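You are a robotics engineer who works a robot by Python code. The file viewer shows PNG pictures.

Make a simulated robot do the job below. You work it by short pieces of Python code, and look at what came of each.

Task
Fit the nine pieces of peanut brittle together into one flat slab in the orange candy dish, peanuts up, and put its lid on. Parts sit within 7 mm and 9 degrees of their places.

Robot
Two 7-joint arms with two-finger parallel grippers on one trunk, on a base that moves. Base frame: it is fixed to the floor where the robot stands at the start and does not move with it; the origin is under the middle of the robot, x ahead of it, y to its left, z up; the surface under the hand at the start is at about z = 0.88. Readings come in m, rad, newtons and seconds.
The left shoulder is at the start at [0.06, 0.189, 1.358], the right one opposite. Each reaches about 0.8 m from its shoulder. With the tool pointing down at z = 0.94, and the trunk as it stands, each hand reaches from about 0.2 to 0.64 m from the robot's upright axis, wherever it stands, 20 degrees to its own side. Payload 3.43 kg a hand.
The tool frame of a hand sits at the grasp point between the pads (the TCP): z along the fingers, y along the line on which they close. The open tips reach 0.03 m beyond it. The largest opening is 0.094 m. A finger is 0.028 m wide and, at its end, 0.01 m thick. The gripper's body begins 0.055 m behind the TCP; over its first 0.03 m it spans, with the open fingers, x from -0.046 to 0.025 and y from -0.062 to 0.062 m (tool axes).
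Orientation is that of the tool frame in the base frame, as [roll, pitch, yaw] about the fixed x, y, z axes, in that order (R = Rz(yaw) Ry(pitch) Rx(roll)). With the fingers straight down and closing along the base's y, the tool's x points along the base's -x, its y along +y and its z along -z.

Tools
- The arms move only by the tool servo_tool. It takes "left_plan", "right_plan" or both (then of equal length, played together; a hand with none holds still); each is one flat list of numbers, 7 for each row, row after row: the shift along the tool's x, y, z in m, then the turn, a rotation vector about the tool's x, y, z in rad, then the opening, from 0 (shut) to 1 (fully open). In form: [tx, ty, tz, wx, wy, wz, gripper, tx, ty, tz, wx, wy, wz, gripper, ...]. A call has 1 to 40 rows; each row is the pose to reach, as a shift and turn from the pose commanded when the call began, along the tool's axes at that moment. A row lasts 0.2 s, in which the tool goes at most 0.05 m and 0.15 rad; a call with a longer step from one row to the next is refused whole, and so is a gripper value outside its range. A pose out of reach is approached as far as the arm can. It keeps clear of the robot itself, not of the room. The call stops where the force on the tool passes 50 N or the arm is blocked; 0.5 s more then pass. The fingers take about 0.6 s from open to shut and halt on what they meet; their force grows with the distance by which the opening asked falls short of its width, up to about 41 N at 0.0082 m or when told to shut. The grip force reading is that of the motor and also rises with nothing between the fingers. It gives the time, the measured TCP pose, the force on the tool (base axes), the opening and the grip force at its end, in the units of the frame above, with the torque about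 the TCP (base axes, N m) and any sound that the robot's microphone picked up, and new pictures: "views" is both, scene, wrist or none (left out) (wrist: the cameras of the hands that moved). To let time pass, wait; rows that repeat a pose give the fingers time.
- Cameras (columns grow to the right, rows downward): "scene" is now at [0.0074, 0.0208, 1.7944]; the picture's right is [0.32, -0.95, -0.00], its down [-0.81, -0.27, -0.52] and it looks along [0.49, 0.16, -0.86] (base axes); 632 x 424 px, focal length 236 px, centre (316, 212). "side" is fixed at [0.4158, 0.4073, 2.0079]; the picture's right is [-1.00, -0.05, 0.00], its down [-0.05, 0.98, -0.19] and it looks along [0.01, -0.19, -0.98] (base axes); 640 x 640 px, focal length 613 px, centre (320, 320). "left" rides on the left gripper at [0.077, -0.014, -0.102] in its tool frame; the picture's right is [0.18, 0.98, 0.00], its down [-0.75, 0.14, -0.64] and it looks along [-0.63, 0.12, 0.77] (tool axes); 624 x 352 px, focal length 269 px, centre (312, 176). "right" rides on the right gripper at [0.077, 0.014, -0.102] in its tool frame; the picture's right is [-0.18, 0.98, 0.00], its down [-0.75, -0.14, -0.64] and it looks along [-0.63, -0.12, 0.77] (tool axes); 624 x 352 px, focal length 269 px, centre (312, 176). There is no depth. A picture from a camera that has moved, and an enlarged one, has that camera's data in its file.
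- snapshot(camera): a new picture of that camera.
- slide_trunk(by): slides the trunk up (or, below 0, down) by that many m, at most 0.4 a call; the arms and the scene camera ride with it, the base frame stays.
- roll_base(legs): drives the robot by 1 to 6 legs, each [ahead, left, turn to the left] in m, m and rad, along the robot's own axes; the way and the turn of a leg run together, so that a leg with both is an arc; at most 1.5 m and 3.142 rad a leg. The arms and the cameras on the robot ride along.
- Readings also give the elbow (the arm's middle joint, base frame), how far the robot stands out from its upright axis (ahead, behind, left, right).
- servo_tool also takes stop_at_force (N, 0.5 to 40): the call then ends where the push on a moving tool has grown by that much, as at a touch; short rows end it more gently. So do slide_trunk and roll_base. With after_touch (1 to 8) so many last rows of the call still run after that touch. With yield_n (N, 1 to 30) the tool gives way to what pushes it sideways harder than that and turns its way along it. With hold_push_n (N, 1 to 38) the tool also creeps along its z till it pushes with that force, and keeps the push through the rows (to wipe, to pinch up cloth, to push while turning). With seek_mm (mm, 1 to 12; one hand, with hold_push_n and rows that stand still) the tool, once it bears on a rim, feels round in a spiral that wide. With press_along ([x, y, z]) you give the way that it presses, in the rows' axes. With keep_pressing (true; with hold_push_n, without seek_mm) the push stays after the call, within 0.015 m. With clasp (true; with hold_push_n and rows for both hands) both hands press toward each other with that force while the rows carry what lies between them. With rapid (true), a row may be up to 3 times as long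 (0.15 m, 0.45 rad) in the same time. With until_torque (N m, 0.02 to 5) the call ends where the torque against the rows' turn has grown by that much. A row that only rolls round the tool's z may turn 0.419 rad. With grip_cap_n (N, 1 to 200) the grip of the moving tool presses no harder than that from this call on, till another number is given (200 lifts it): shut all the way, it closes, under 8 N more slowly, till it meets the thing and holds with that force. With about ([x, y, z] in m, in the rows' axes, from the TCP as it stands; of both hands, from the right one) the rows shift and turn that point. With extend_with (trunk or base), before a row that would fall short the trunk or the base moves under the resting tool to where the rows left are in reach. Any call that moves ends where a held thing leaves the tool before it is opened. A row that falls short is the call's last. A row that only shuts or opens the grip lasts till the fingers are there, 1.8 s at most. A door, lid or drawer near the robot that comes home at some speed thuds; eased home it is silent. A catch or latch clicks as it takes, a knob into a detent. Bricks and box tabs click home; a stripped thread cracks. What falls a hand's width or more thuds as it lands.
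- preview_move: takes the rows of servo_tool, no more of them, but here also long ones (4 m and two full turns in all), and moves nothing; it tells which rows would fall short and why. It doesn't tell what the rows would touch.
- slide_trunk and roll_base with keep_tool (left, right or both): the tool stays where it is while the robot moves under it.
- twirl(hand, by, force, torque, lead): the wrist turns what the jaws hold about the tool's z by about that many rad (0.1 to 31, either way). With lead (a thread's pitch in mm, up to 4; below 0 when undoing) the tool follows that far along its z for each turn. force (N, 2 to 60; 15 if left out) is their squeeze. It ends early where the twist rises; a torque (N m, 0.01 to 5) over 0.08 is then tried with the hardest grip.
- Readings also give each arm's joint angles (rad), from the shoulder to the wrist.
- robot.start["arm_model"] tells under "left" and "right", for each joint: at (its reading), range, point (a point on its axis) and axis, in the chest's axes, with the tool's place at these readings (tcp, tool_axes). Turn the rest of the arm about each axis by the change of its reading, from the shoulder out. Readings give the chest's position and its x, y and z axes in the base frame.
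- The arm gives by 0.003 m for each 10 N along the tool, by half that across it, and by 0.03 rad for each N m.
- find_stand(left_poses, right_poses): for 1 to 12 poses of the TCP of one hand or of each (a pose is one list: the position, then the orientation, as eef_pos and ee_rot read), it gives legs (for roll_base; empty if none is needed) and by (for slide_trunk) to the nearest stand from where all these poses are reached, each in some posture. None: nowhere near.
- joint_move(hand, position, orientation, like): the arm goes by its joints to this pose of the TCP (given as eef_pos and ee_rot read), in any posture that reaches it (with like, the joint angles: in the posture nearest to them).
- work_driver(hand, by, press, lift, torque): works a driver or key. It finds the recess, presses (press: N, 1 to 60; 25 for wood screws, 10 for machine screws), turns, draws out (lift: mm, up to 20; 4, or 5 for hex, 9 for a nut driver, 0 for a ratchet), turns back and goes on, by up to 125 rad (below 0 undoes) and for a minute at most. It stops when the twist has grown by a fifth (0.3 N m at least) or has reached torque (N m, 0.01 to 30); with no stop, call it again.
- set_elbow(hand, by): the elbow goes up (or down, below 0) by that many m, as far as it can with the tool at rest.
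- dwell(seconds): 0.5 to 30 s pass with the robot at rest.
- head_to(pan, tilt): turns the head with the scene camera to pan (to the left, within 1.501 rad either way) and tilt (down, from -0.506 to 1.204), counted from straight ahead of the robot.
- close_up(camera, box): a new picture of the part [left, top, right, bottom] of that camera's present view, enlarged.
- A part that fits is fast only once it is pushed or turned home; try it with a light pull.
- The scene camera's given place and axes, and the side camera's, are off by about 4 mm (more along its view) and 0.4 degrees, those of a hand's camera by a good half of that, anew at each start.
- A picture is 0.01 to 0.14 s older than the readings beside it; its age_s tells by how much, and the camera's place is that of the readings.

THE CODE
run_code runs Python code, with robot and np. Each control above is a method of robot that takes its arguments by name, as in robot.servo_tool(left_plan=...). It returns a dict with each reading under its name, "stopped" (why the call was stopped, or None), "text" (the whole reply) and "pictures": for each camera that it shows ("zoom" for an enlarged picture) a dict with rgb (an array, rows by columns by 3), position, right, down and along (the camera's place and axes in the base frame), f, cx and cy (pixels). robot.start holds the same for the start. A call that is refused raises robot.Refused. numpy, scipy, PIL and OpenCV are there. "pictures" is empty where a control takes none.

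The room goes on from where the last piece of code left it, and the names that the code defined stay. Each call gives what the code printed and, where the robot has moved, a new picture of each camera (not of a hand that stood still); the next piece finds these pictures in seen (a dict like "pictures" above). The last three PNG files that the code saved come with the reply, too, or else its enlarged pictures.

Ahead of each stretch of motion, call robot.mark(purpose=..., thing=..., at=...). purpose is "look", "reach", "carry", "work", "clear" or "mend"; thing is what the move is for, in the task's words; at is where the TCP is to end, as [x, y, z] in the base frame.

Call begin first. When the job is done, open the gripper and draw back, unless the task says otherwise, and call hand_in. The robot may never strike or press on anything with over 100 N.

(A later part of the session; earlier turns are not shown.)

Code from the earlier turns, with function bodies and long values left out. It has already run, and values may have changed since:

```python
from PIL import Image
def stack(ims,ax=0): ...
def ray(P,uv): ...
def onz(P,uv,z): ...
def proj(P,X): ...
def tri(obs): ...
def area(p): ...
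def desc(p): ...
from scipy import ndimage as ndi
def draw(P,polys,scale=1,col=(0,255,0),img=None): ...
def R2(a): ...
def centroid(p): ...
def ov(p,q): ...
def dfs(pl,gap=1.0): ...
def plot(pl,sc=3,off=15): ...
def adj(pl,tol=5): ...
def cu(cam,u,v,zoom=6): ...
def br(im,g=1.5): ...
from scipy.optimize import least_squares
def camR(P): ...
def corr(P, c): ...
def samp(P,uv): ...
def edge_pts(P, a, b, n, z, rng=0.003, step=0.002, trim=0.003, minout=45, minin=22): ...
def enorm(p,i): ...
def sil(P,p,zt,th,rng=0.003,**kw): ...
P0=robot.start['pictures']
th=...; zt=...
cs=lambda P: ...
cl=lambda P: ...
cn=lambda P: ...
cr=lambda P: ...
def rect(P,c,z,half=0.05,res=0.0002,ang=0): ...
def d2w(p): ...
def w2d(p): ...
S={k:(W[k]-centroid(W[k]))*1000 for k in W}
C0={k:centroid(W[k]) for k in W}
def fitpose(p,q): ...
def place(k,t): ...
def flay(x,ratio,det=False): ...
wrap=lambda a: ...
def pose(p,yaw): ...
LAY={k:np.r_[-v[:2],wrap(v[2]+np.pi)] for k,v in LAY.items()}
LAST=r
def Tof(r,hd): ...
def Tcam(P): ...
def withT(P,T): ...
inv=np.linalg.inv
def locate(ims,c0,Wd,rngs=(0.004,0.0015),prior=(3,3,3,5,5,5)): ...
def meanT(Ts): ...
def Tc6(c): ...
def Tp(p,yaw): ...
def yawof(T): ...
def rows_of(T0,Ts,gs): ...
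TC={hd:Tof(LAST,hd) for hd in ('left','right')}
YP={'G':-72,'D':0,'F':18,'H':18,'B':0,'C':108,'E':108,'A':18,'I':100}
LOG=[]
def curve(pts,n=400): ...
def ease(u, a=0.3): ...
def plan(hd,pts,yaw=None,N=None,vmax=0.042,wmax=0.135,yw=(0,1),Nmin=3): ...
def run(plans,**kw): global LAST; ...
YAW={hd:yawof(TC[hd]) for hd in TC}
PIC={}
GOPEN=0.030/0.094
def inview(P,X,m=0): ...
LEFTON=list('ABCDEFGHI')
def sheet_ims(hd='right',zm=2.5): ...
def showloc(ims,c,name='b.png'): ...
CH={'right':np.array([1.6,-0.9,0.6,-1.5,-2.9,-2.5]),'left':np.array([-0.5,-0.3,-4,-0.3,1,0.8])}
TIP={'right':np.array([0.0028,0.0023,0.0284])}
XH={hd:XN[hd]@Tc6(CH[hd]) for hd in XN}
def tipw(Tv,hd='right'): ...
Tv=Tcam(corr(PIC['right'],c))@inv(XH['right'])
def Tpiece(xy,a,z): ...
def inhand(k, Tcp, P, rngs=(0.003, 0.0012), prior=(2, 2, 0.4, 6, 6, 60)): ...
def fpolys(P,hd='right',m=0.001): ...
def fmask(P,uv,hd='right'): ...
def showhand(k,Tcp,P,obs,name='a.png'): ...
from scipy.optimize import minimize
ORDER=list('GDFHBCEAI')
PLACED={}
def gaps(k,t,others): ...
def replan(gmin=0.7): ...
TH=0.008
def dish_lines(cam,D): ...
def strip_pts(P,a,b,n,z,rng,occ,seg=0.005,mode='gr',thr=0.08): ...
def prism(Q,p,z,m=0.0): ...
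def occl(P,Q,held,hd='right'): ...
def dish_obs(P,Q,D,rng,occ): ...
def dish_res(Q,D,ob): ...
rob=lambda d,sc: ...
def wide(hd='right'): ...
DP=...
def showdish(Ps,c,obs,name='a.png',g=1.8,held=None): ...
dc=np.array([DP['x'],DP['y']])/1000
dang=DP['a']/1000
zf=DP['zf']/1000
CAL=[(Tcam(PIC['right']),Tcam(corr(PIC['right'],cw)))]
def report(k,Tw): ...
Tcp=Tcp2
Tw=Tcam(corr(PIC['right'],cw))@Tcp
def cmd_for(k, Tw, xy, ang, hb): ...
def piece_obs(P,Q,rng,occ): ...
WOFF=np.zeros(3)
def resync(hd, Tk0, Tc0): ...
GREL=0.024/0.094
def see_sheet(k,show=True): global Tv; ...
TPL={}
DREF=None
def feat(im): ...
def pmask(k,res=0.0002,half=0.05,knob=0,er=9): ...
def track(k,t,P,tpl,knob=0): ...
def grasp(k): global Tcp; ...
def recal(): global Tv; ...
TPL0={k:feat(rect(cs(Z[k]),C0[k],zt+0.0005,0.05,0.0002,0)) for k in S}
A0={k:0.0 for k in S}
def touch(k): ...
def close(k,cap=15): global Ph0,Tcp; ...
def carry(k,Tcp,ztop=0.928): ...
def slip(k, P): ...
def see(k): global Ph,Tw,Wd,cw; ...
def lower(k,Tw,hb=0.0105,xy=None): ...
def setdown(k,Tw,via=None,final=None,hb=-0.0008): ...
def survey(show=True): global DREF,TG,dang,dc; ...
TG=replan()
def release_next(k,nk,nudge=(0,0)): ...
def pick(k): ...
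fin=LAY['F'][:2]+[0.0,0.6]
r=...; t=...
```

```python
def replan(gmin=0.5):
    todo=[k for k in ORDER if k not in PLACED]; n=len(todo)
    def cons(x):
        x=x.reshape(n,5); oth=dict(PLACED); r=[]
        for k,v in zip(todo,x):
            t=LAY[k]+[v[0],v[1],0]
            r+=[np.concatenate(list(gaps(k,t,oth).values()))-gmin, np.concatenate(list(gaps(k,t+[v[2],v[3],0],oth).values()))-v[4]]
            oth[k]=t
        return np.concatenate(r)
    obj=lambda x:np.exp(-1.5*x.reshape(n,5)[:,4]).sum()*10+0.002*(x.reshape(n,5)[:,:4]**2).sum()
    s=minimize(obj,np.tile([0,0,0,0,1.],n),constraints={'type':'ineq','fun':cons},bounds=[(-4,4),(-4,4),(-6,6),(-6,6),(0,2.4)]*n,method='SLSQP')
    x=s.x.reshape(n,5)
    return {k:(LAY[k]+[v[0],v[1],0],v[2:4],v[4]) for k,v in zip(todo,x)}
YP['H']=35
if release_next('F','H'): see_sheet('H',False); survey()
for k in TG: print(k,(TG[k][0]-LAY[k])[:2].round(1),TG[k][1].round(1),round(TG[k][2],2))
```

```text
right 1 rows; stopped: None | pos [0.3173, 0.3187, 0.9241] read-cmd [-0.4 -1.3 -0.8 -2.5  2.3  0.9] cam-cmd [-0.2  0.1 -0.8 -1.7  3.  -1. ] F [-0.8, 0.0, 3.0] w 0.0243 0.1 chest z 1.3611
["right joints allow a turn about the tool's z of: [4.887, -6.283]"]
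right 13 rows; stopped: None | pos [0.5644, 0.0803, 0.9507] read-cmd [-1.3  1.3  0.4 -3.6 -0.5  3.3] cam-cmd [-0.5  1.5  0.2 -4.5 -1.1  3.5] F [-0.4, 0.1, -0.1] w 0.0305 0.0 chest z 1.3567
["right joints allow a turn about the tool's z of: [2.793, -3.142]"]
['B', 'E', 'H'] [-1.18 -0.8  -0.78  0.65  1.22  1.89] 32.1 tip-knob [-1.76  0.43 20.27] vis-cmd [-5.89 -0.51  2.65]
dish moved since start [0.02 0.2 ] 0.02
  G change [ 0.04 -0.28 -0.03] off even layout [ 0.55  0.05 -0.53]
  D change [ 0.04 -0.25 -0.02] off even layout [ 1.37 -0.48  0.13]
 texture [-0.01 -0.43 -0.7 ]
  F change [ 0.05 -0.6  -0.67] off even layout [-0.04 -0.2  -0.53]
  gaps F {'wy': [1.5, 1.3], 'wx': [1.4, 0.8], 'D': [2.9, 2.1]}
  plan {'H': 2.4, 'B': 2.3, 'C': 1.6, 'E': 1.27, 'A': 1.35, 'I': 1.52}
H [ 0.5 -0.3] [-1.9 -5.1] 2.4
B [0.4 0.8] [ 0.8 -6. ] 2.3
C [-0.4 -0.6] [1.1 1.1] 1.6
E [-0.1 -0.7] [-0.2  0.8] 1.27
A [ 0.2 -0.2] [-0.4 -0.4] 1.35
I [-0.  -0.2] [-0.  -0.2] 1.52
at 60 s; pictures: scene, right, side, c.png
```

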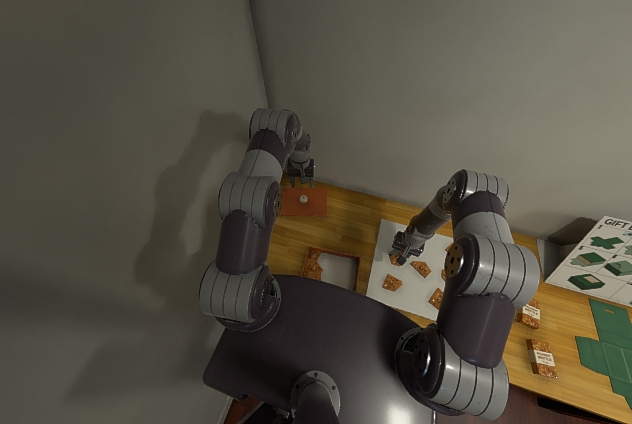

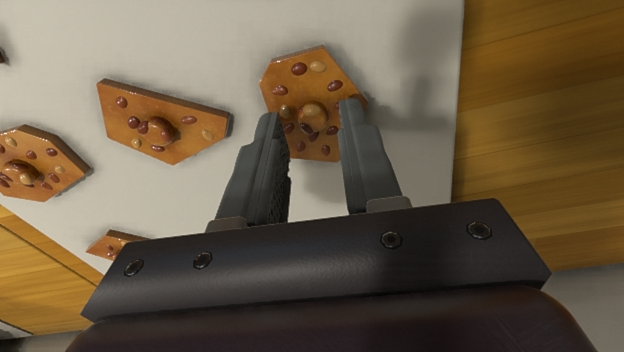

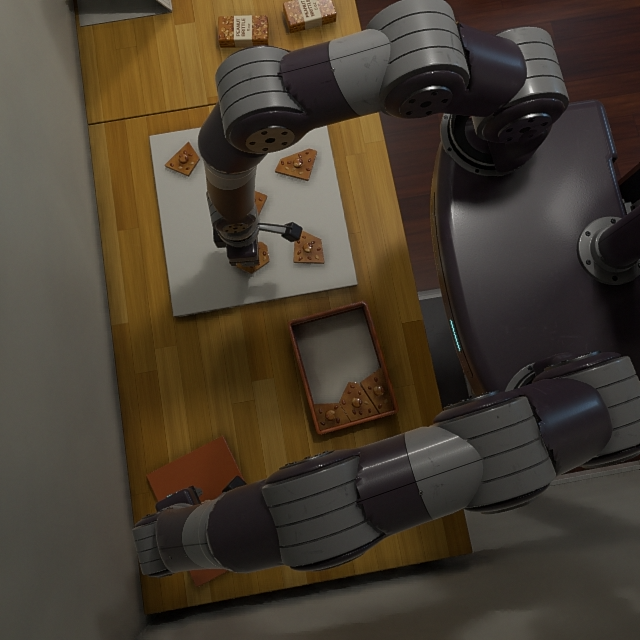

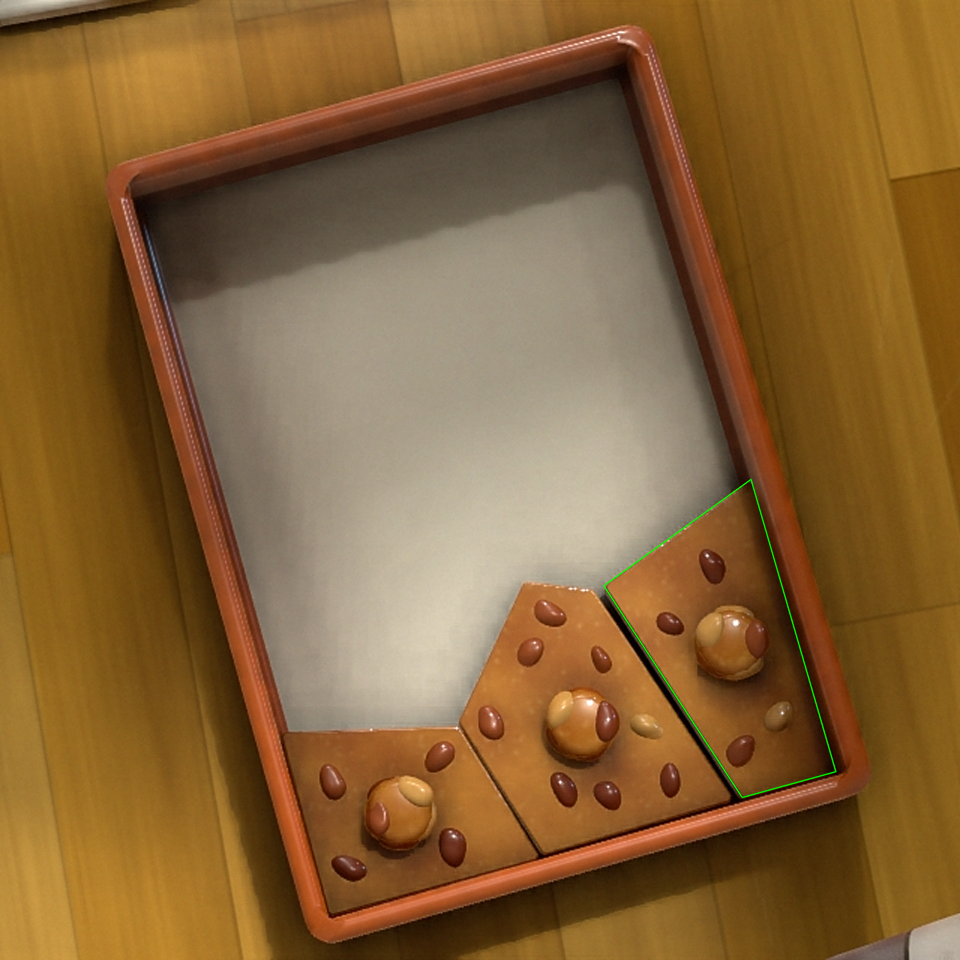

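```python
def fixdish():
    global dc,dang,TG
    if np.abs(dc-DREF[2]).max()<0.0005 and abs(dang-DREF[3])<0.003:
        w={k:(d2w(t[:2]/1000),t[2]+dang) for k,t in PLACED.items()}
        dc=DREF[2].copy(); dang=DREF[3]; DP.update(x=dc[0]*1000,y=dc[1]*1000,a=dang*1000)
        for k,(p,a) in w.items(): PLACED[k]=np.r_[w2d(p)*1000,a-dang]
    if len(PLACED)<9:
        TG=replan()
        for k in TG: print(k,(TG[k][0]-LAY[k])[:2].round(1),TG[k][1].round(1),round(TG[k][2],2))
fixdish()
def setfin(k,off):
    t,o,c=TG[k]; fin=LAY[k][:2]+off; TG[k]=(np.r_[fin,t[2]],t[:2]+o-fin,c); print('final gaps',{a:b.round(1).tolist() for a,b in gaps(k,TG[k][0],PLACED).items()})
setfin('H',[0.7,0.8])
if pick('H') and carry('H',Tcp): t=see('H')
```

```text
H [ 0.5 -0.2] [-1.9 -5.1] 2.4
B [0.5 1. ] [ 0.7 -6. ] 2.29
C [-0.4 -0.6] [1.2 1.2] 1.68
E [-0.1 -0.7] [-0.2  0.8] 1.27
A [ 0.3 -0.2] [-0.5 -0.4] 1.39
I [-0.  -0.2] [-0.  -0.2] 1.56
final gaps {'wx': [0.4, 0.3], 'D': [-0.0, 0.0], 'G': [0.5, 0.8]}
CH [ 0.65  1.15  4.53 -3.19 -3.05 -2.15] WOFF [-4.11 -0.97  2.41] TIP [-1.27  0.57 29.97] rms [0.94 0.77 0.64 1.03 1.21 1.06]
right 8 rows; stopped: stopped in row 7 (right hand): the force on the tool changed by as much as was asked; the commanded pose now lies on the row's line, as far along as the tool got | pos [0.568, 0.0795, 0.9314] read-cmd [ 0.6  0.9  3.9 -3.6 -0.5  3.3] cam-cmd [ 0.2  1.5  1.9 -2.4  0.3  3.4] F [-0.1, 0.1, -0.3] w 0.0305 0.0 chest z 1.3567
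["right joints allow a turn about the tool's z of: [2.793, -3.142]", "stopped in row 7 (right hand): the force on the tool changed by as much as was asked; the commanded pose now lies on the row's line, as far along as the tool got"]
['B', 'E', 'H'] [-0.39  0.06 -1.92  0.11  0.81  0.8 ] 32.8 tip-knob [0.81 0.52 0.65] vis-cmd [-5.87  0.26  4.15]
right 1 rows; stopped: None | pos [0.5673, 0.0795, 0.9313] read-cmd [-0.9  0.9  2.2 -3.3 -2.5  3.3] cam-cmd [-0.7  1.4  0.9 -3.5 -2.9  3.4] F [-0.6, 0.0, 3.1] w 0.0168 12.6 chest z 1.3568
["right joints allow a turn about the tool's z of: [2.793, -3.142]"]
moved by the grip [  0.44   0.07  -0.57   0.24   0.13 -19.23] [0.12 0.11 0.19 1.5  1.46 6.63]
right 13 rows; stopped: None | pos [0.4068, 0.3093, 0.9562] read-cmd [-2.6 -0.3 -0.6 -7.3  2.1 -1.8] cam-cmd [-1.4  0.7 -1.9 -5.6 -1.1 -0.6] F [-0.3, 0.2, -0.4] w 0.0168 13.0 chest z 1.3562
["right joints allow a turn about the tool's z of: [2.618, -3.316]"]
slip in hand [-0.05 -0.05  0.07]
cam [-1.88  1.01 -1.57  0.53  0.68  1.1 ] liner0:6:0.06 out0:13:0.07 liner3:13:-0.06 out3:14:-0.09 out1:19:-0.07 D0:8:-0.25 D4:3:-0.05 liner0:4:-0.00 out0:11:0.13 out1:10:-0.09 D0:1:-0.47
sd [0.12 0.11 0.09] vis-cmd [-4.97 -2.13  2.33]
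H off target [-3.26 -6.91] deg -0.06 insertion offset [-2.09 -6.08] bottom over floor 30.41 tilt [0.02 0.19]
   gaps {'wx': [3.7, 3.6], 'D': [2.1, 2.1], 'G': [8.0, 8.3]}
at 67 s; pictures: scene, right, side, b.png, a.png
```

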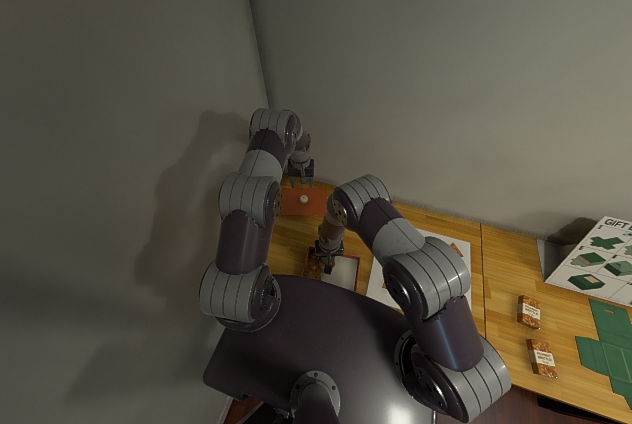

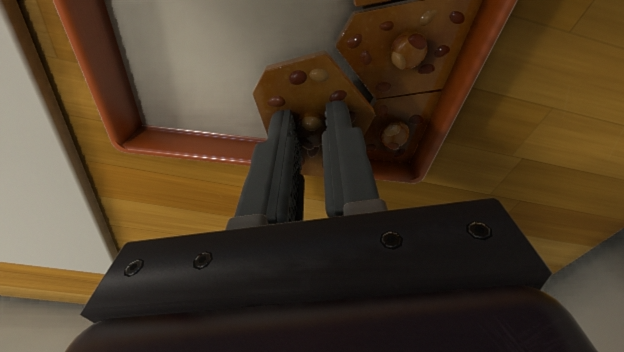

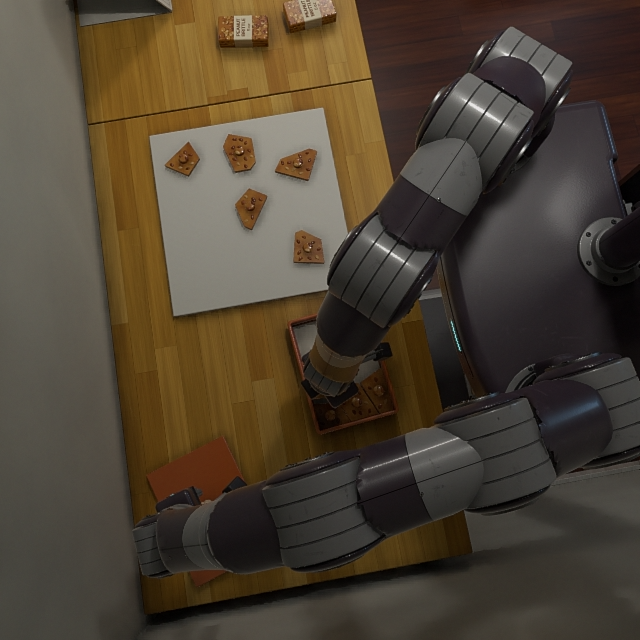

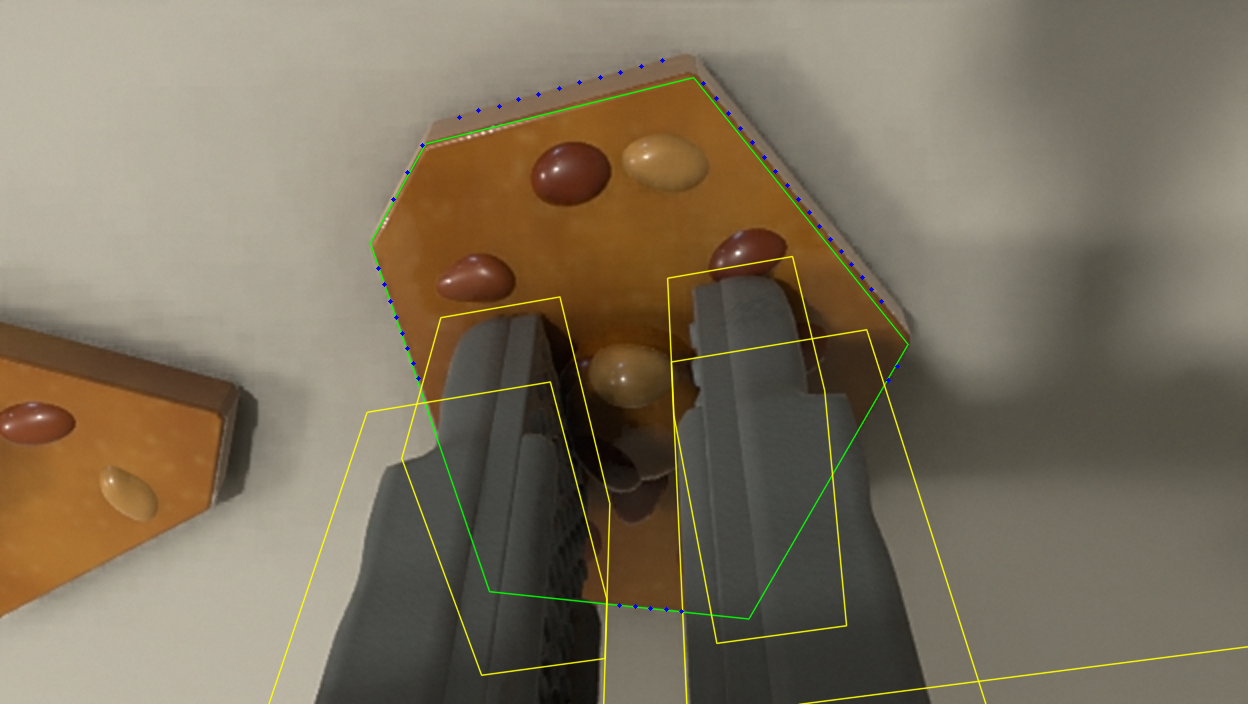

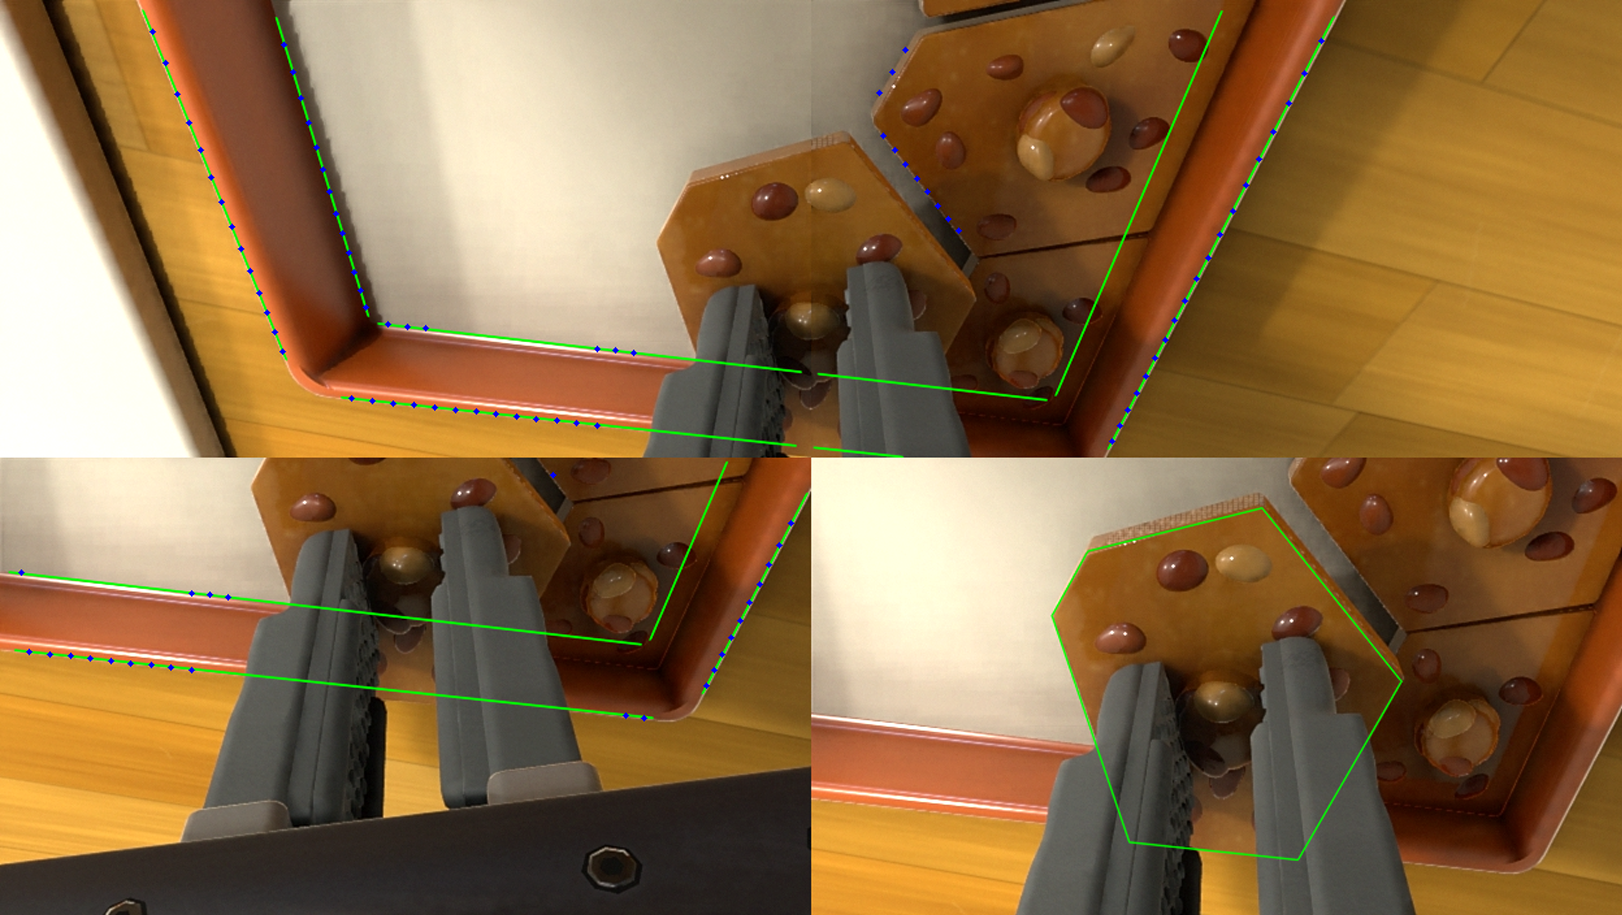

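```python
r=lower('H',Tw,0.003,xy=TG['H'][0][:2]+[-2.5,-6.7]); t=see('H')
if not r['stopped']: r=setdown('H',Tw); t=see('H')
```

```text
right 5 rows; stopped: None | pos [0.4074, 0.3108, 0.9294] read-cmd [-2.7  0.8  0.  -4.5  1.7 -2.9] cam-cmd [-2.2  0.3  1.2 -4.  -1.8 -2.1] F [-0.3, 0.2, -0.6] w 0.0168 11.9 chest z 1.3562
["right joints allow a turn about the tool's z of: [2.618, -3.316]"]
slip in hand [-0.06 -0.07  0.05]
cam [-0.27 -0.36 -1.44  0.65 -0.57  0.27] liner0:14:-0.02 liner3:14:-0.01 out3:13:-0.05 out1:16:0.01 D4:2:-0.19 liner0:10:0.01 out1:3:-0.02
sd [0.18 0.13 0.09] vis-cmd [-7.21 -1.66  4.45]
H off target [-4.49 -5.55] deg -0.09 insertion offset [-2.09 -6.08] bottom over floor 5.12 tilt [-0.05  0.18]
   gaps {'wx': [4.9, 4.8], 'D': [0.3, 0.3], 'G': [6.9, 7.2]}
right 3 rows; stopped: None | pos [0.4101, 0.3171, 0.9247] read-cmd [-2.5  0.4  1.3 -7.3  2.1 -6.5] cam-cmd [-3.   1.4  0.5 -6.9 -0.4 -5. ] F [-2.6, -0.9, 0.7] w 0.0168 13.1 chest z 1.3564
["right joints allow a turn about the tool's z of: [2.618, -3.316]"]
slip in hand [-0.11 -0.01 -0.3 ]
cam [-2.91  0.92 -1.57 -0.57 -0.67 -0.4 ] liner0:13:0.05 liner3:13:0.01 out3:10:-0.01 out1:15:-0.04 D4:2:-0.23 liner0:6:0.10 out0:8:0.16 out1:3:-0.02
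sd [0.15 0.11 0.09] vis-cmd [-5.98 -2.65  4.81]
H off target [ 0.86 -1.32] deg -0.14 insertion offset [-2.09 -6.08] bottom over floor -0.44 tilt [-0.04  0.34]
   gaps {'wx': [-0.4, -0.6], 'D': [1.5, 1.5], 'G': [1.6, 1.8]}
at 70 s; pictures: scene, right, side, a.png
```

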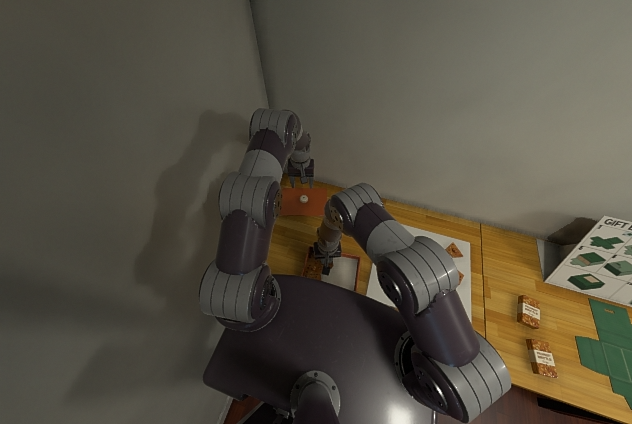

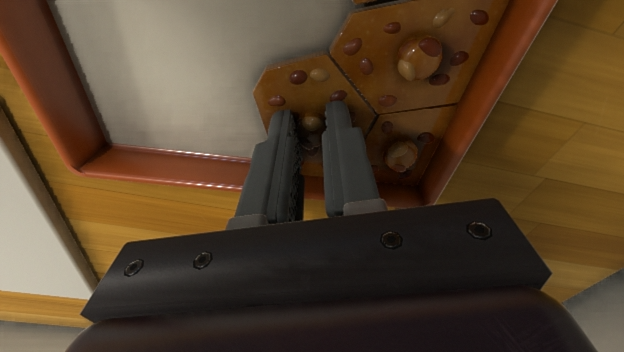

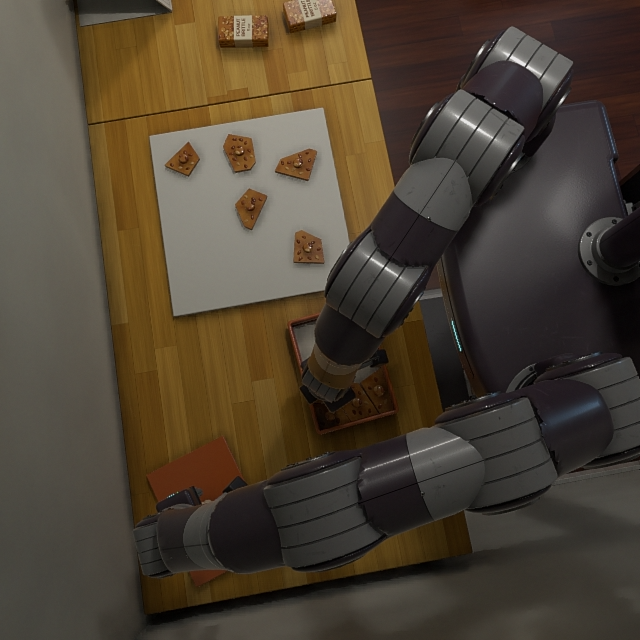

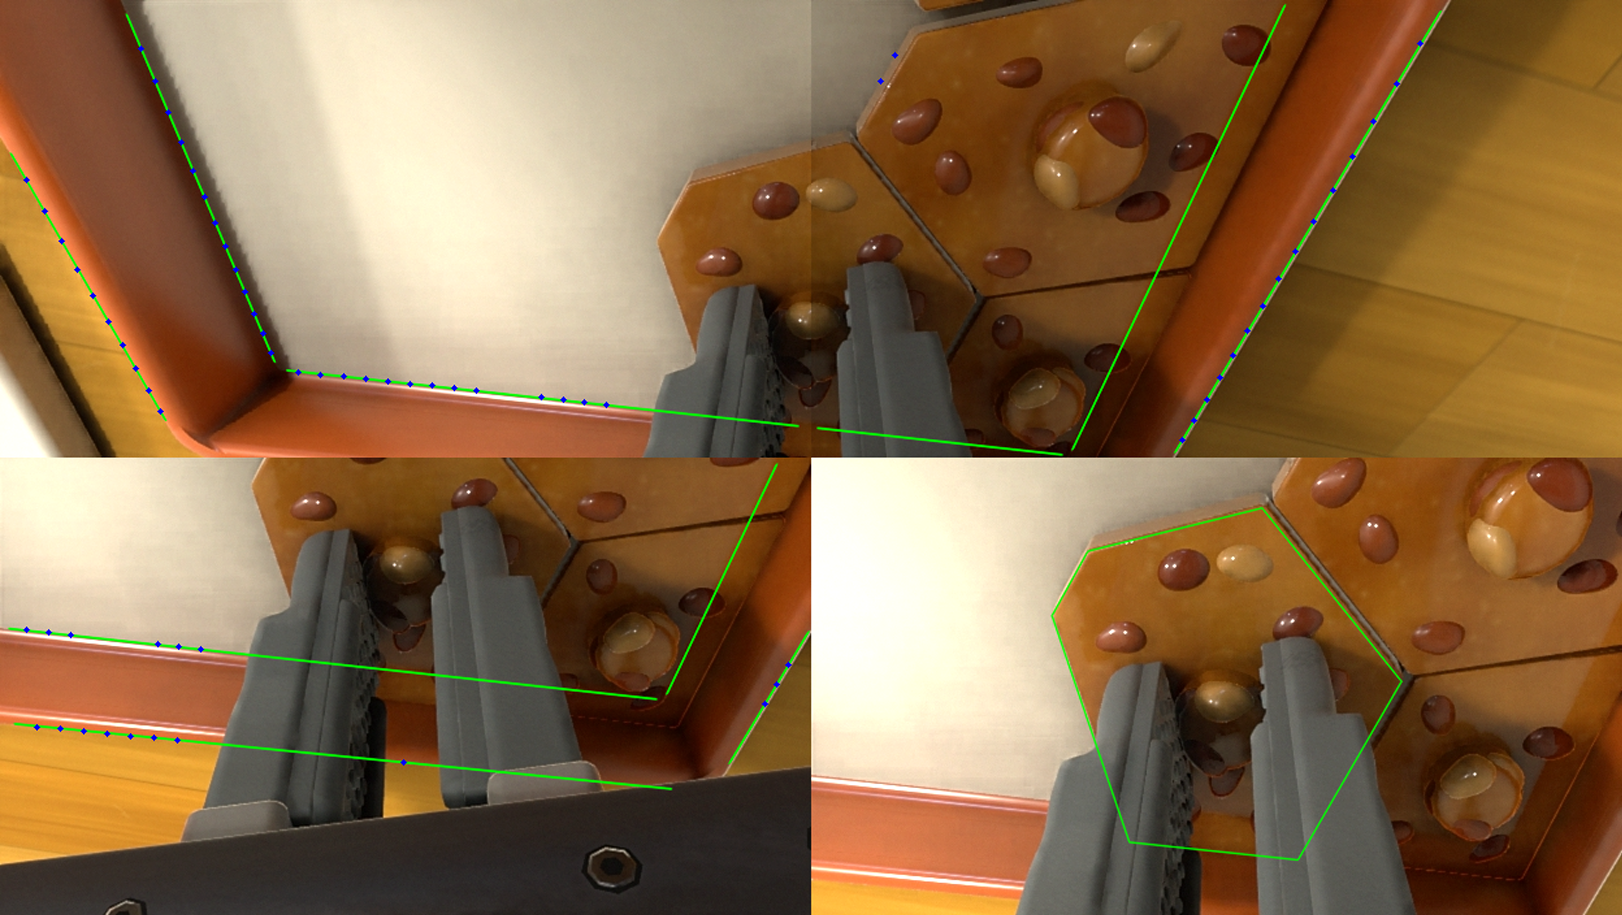

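```python
YP['B']=-25
if release_next('H','B',(-0.5,1.6)): see_sheet('B',False); survey(); fixdish()
```

```text
right 1 rows; stopped: None | pos [0.4098, 0.3184, 0.9245] read-cmd [-1.8  0.3  1.1 -8.4  3.7 -6.5] cam-cmd [-1.2 -0.7  1.4 -9.2  0.2 -6.6] F [-2.0, -2.5, -0.6] w 0.0168 11.8 chest z 1.3563
["right joints allow a turn about the tool's z of: [2.618, -3.316]"]
right 1 rows; stopped: None | pos [0.4101, 0.3186, 0.9241] read-cmd [-1.5  0.5  0.7 -1.7  1.3  0.5] cam-cmd [-1.8 -0.5  0.9 -1.9 -0.5 -0.6] F [0.3, -0.1, 0.2] w 0.0239 0.1 chest z 1.3551
["right joints allow a turn about the tool's z of: [2.618, -3.316]"]
right 17 rows; stopped: None | pos [0.5982, -0.1279, 0.9511] read-cmd [-0.9  1.   0.9 -1.1  0.4  2.1] cam-cmd [-0.1  0.9 -0.5 -1.4 -0.7 -2. ] F [-0.6, 0.3, 0.1] w 0.0301 0.0 chest z 1.3556
["right joints allow a turn about the tool's z of: [3.84, -1.92]"]
['B', 'C', 'E'] [ 0.86  0.89 -1.62  3.27 -0.12  0.92] 11.6 tip-knob [-1.22  1.25 21.03] vis-cmd [-5.26  0.36  3.44]
dish moved since start [0.02 0.02] -0.0
  G change [-0.04  0.48  0.7 ] off even layout [0.56 0.73 0.19]
  D change [-0.39  0.47 -0.06] off even layout [1.05 0.17 0.08]
  F change [-0.03 -0.05  0.03] off even layout [-0.01 -0.09 -0.47]
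 texture [0.04 0.58 0.34]
  H change [-0.03  0.68  0.3 ] off even layout [1.03 1.76 0.16]
  gaps H {'wx': [0.0, 0.0], 'D': [0.1, 0.3], 'G': [0.2, 0.1]}
  plan {'B': 2.4, 'C': 1.77, 'E': 1.27, 'A': 1.98, 'I': 1.99}
B [1.  1.1] [ 0.4 -3.3] 2.4
C [-0.4 -0.6] [1.3 1.3] 1.78
E [ 0.5 -0.7] [-0.8  0.8] 1.27
A [0.6 1.9] [-1.5 -1.5] 1.98
I [ 0.1 -0. ] [ 0.1 -0. ] 1.99
at 76 s; pictures: scene, right, side, c.png
```

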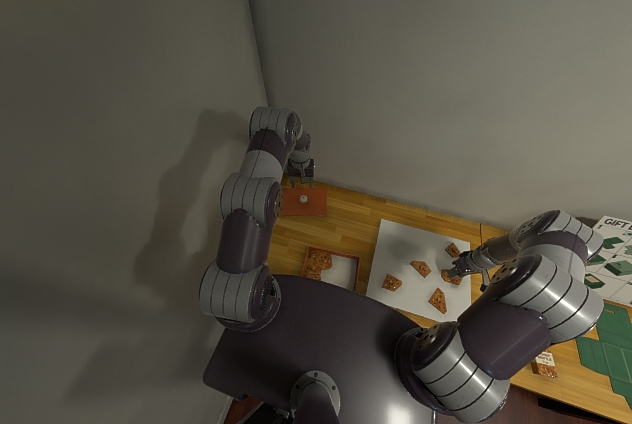

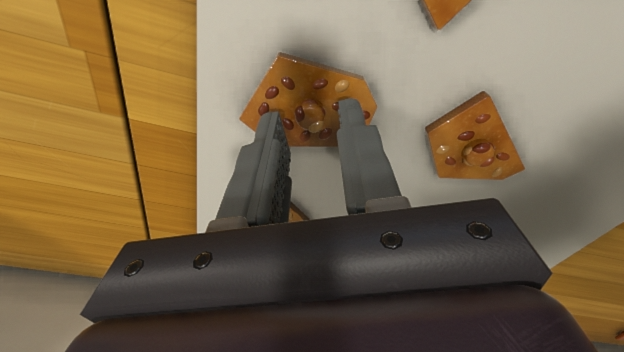

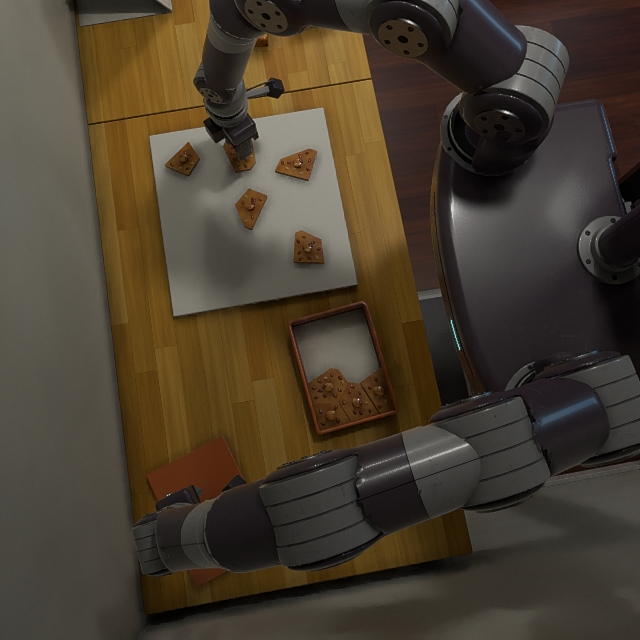

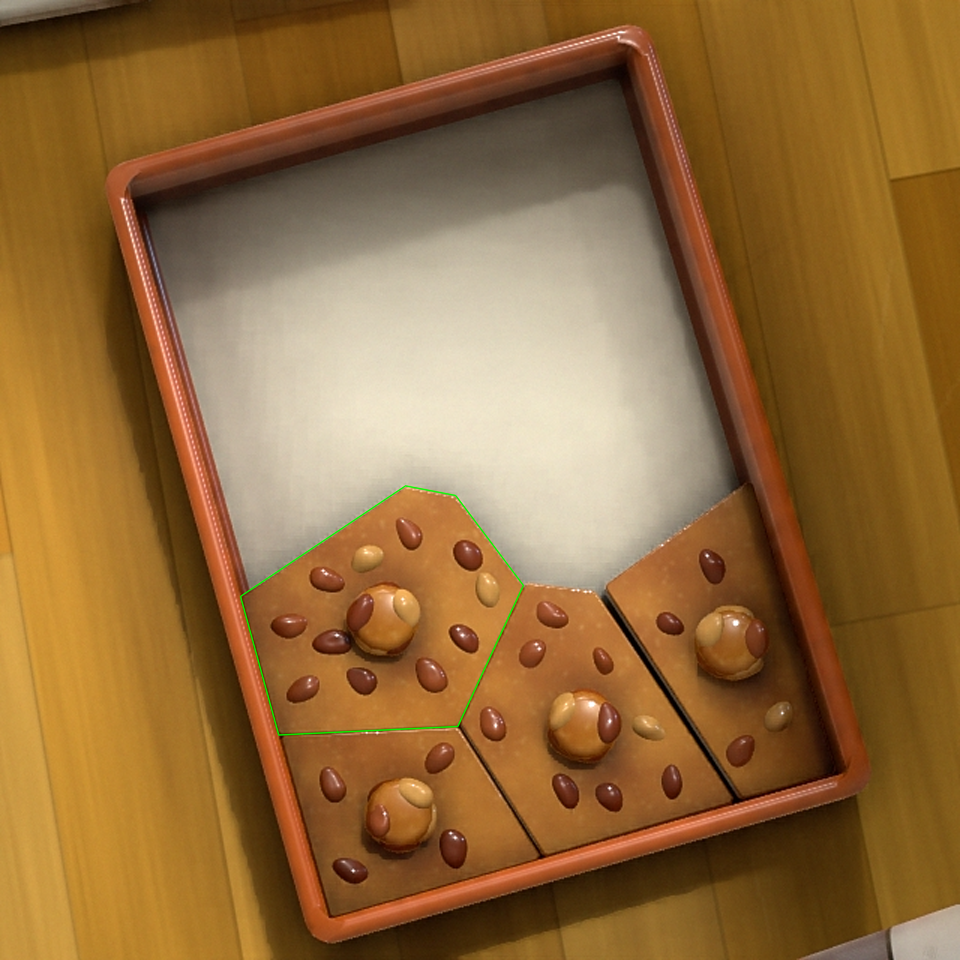

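```python
def carry(k,Tcp,ztop=0.928):
    Ttp=XH['right']@Tcp; Tw=TC['right']@Ttp
    t,o,_=TG[k]; turn=wrap(LAY[k][2]+dang); turn+=wrap(t[2]+dang-np.arctan2(Tw[1,0],Tw[0,0])-turn); yp=YAW['right']+turn
    want=np.r_[d2w((t[:2]+o)/1000),ztop]-WOFF
    tgt=want-(Tp([0,0,0],yp)@Ttp)[:3,3]; p0=TC['right'][:3,3]; y0=YAW['right']
    u=(tgt-p0)[:2]; u/=np.linalg.norm(u)
    Ts=plan('right',[[*p0[:2],0.962],[*(p0[:2]+0.03*u),0.975],[*(tgt[:2]-0.04*u),0.978],[*tgt[:2],0.977],tgt+[0,0,0.011]],yp,yw=(0.1,0.98),vmax=0.035)
    Ts+=[Tp(tgt+[0,0,h],yp) for h in (0.005,0)]
    gs=[0.0]*len(Ts)
    pv=robot.preview_move(right_plan=rows_of(TC['right'],Ts,gs))['text']
    if not pv.startswith('every'): print(pv); return None
    robot.mark(purpose='carry',thing='piece of peanut brittle to its place in the candy dish',at=[float(tgt[0]),float(tgt[1]),0.925])
    if k in LEFTON: LEFTON.remove(k)
    r=run({'right':(Ts,gs)})
    if r['stopped']:
        TC['right']=meanT([LOG[-1][2],LOG[-1][3]]); YAW['right']=y0+wrap(yawof(TC['right'])-y0); return None
    return r
setfin('B',[0.1,1.7]); TG['B']=(TG['B'][0],np.array([1.8,-7.0]),3); print({a:b.round(1).tolist() for a,b in gaps('B',TG['B'][0]+[1.8,-7,0],PLACED).items()})
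if pick('B') and carry('B',Tcp): t=see('B')
```

```text
final gaps {'wx': [1.2, 1.3], 'D': [0.4, 0.3], 'F': [-0.3, 0.1], 'H': [2.1, 2.3]}
{'wx': [3.0, 3.1], 'D': [6.2, 6.1], 'F': [6.9, 7.3], 'H': [3.0, 3.1]}
CH [ 0.55  1.04  4.48 -3.02 -3.04 -2.04] WOFF [-4.1  -1.09  2.78] TIP [-1.11  0.5  30.02] rms [0.95 0.95 0.85 1.14 1.11 1.  ]
right 8 rows; stopped: stopped in row 8 (right hand): the force on the tool changed by as much as was asked; the commanded pose now lies on the row's line, as far along as the tool got | pos [0.5992, -0.1314, 0.929] read-cmd [-1.1 -1.2  2.3 -1.1  0.4  2.1] cam-cmd [ 0.2 -0.7  2.7 -0.3 -0.9 -2.9] F [-0.3, -0.9, 0.4] w 0.0301 0.0 chest z 1.3555
["right joints allow a turn about the tool's z of: [4.014, -1.92]", "stopped in row 8 (right hand): the force on the tool changed by as much as was asked; the commanded pose now lies on the row's line, as far along as the tool got"]
['B', 'C', 'E'] [ 2.09  0.67 -1.89  7.1   0.47 -1.37] 25.7 tip-knob [-1.05 -1.11  0.88] vis-cmd [-6.48  1.04  3.59]
check grasp
at 78 s; pictures: scene, right, side, 325_zoom.png, 326_zoom.png, 327_zoom.png
```

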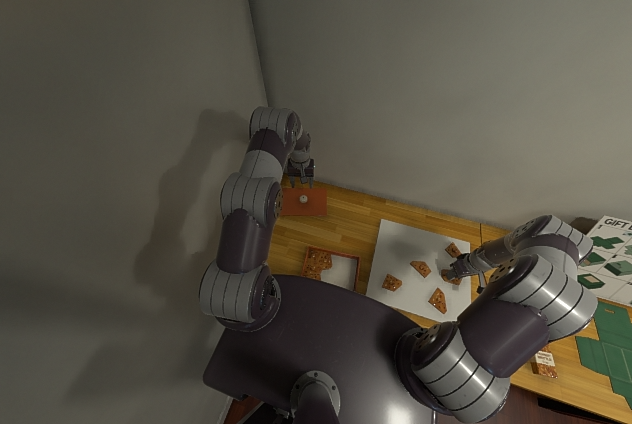

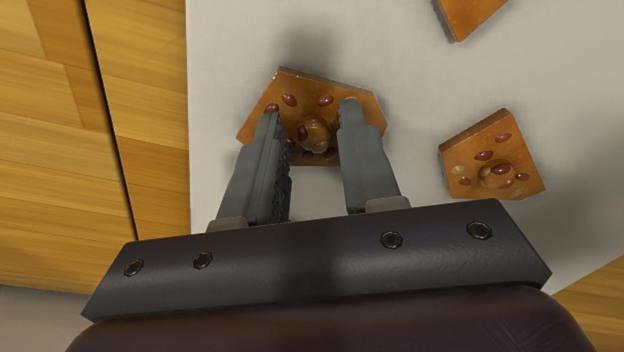

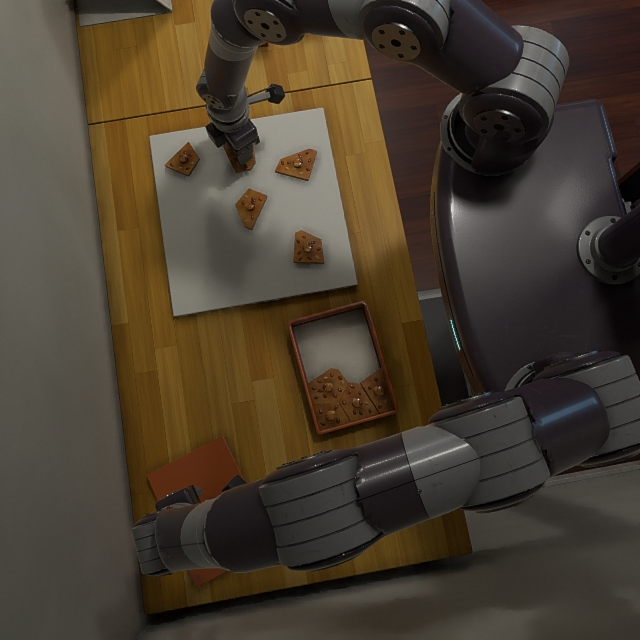

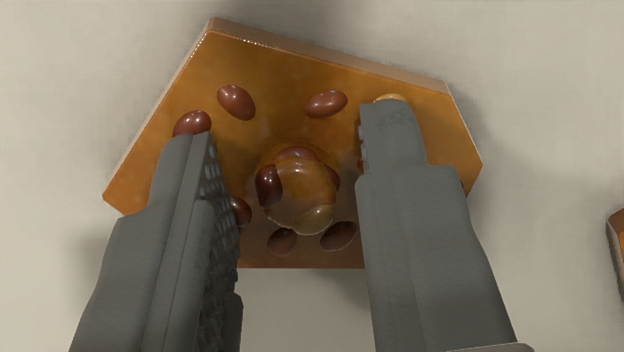

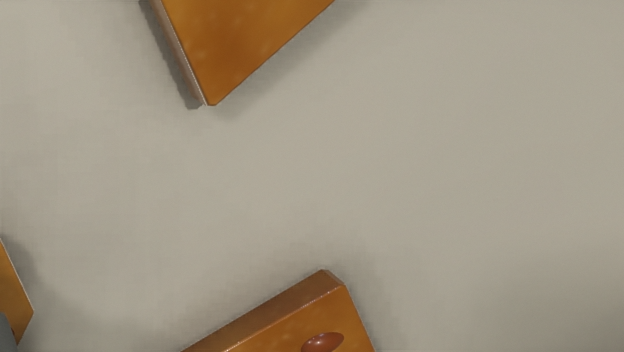

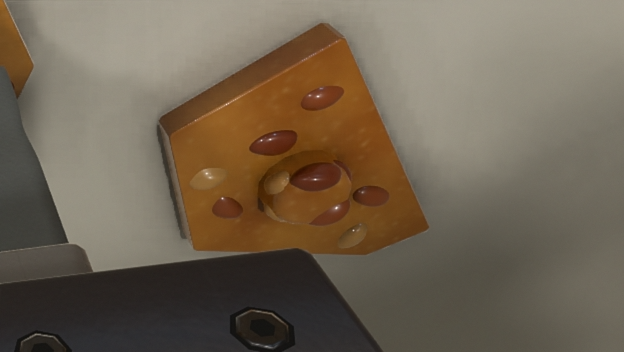

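```python
CAL.pop()
def close(k,cap=15):
    global Tcp,Ph0
    T=TC['right'].copy()
    if LAST['right_contact_force'][2]<1.2:
        T[2,3]-=0.0007; r=run({'right':([T,T.copy()],[GOPEN,0.0])},grip_cap_n=cap)
    else: r=run({'right':([T],[0.0])},grip_cap_n=cap)
    Ph0=cu('right',310,118,2.2)
    Tt=Tcam(corr(PIC['right'],CH['right']))@inv(XH['right']); Ttp=inv(Tv)@Tpiece(C0[k],A0[k],zt)
    Ttp[:3,:3]=Tt[:3,:3].T@Tpiece(C0[k],A0[k],zt)[:3,:3]; Ttp[2,3]=TIP['right'][2]+0.0001; Ttp[1,3]=TIP['right'][1]
    Tcp,x,sd,obs=inhand(k,inv(XH['right'])@Ttp,Ph0,prior=(2,2,0.3,1.5,1.5,60)); print('moved by the grip',x.round(2),sd.round(2),'piece-tip',(((XH['right']@Tcp)[:3,3]-TIP['right'])*1000).round(2)); showhand(k,Tcp,Ph0,obs,'b.png')
    return 0.014<r['right_width']<0.019
sil_=sil
def locate(ims,c0,Wd,rngs=(0.004,0.0015),prior=(3,3,3,5,5,5)):
    c=np.array(c0,float)
    for rng in rngs:
        ob=[(k,P,[(i,b,uv[~fmask(P,uv)]) for i,b,uv in sil(corr(P,c),Wd[k],zt,th,rng,minout=30,minin=14)]) for k,P in ims]
        def f(x):
            r=[]
            for k,P,obs in ob:
                Q=corr(P,x)
                for i,bot,uv in obs:
                    if not len(uv): continue
                    a,b,n=enorm(Wd[k],i); d=(onz(Q,uv,zt-th*bot)[:,:2]-a)@n*1000
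                    r.append(rob(d,0.3 if rng<0.002 else 3)/0.18*np.sqrt(2/max(len(d),8)))
            return np.concatenate(r+[(x-c0)/np.array(prior)])
        s=least_squares(f,c); c=s.x
    return c,np.sqrt(np.diag(inv(s.jac.T@s.jac))),s.cost
if close('B') and LAST['right_contact_force'][2]>0.8 and carry('B',Tcp): t=see('B')
```

```text
right 2 rows; stopped: None | pos [0.5991, -0.1313, 0.9291] read-cmd [-1.6  0.5 -0.2 -1.1  0.4  2.1] cam-cmd [-0.2  1.1  0.2 -0.3 -0.2 -3.1] F [0.6, -0.1, 3.1] w 0.0172 11.8 chest z 1.3556
["right joints allow a turn about the tool's z of: [4.014, -1.92]"]
moved by the grip [-0.22  0.12 -0.47 -0.24 -0.47  5.23] [0.09 0.08 0.16 1.49 1.47 3.87] piece-tip [-1.42  0.23  0.57]
right 21 rows; stopped: None | pos [0.349, 0.2666, 0.955] read-cmd [-3.3  1.  -0.8 -3.7  0.6  2. ] cam-cmd [-2.5  2.5  0.2 -3.6  0.3  0.1] F [0.5, 0.0, -1.4] w 0.0172 12.0 chest z 1.357
["right joints allow a turn about the tool's z of: [1.396, -6.283]"]
slip in hand [ 0.06  0.09 -0.03]
cam [-1.17  0.38  0.36 -0.19  2.05 -1.21] liner2:8:0.03 liner3:1:-0.83 F3:2:-0.20 liner0:1:0.09 out0:13:0.15 out1:9:-0.30 D4:3:0.08 F3:7:-0.29 H4:10:-0.05 liner0:6:0.15 out0:2:0.23 liner2:7:0.04 liner3:3:-0.82 H4:10:-0.04
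sd [0.11 0.12 0.21] vis-cmd [-6.68  0.26  2.99]
B off target [-0.23 -4.91] deg 0.14 insertion offset [ 1.8 -7. ] bottom over floor 30.71 tilt [-0.03  0.18]
   gaps {'wx': [0.9, 1.1], 'D': [5.0, 4.9], 'F': [4.1, 4.7], 'H': [4.1, 4.3]}
at 85 s; pictures: scene, right, side, b.png, a.png
```

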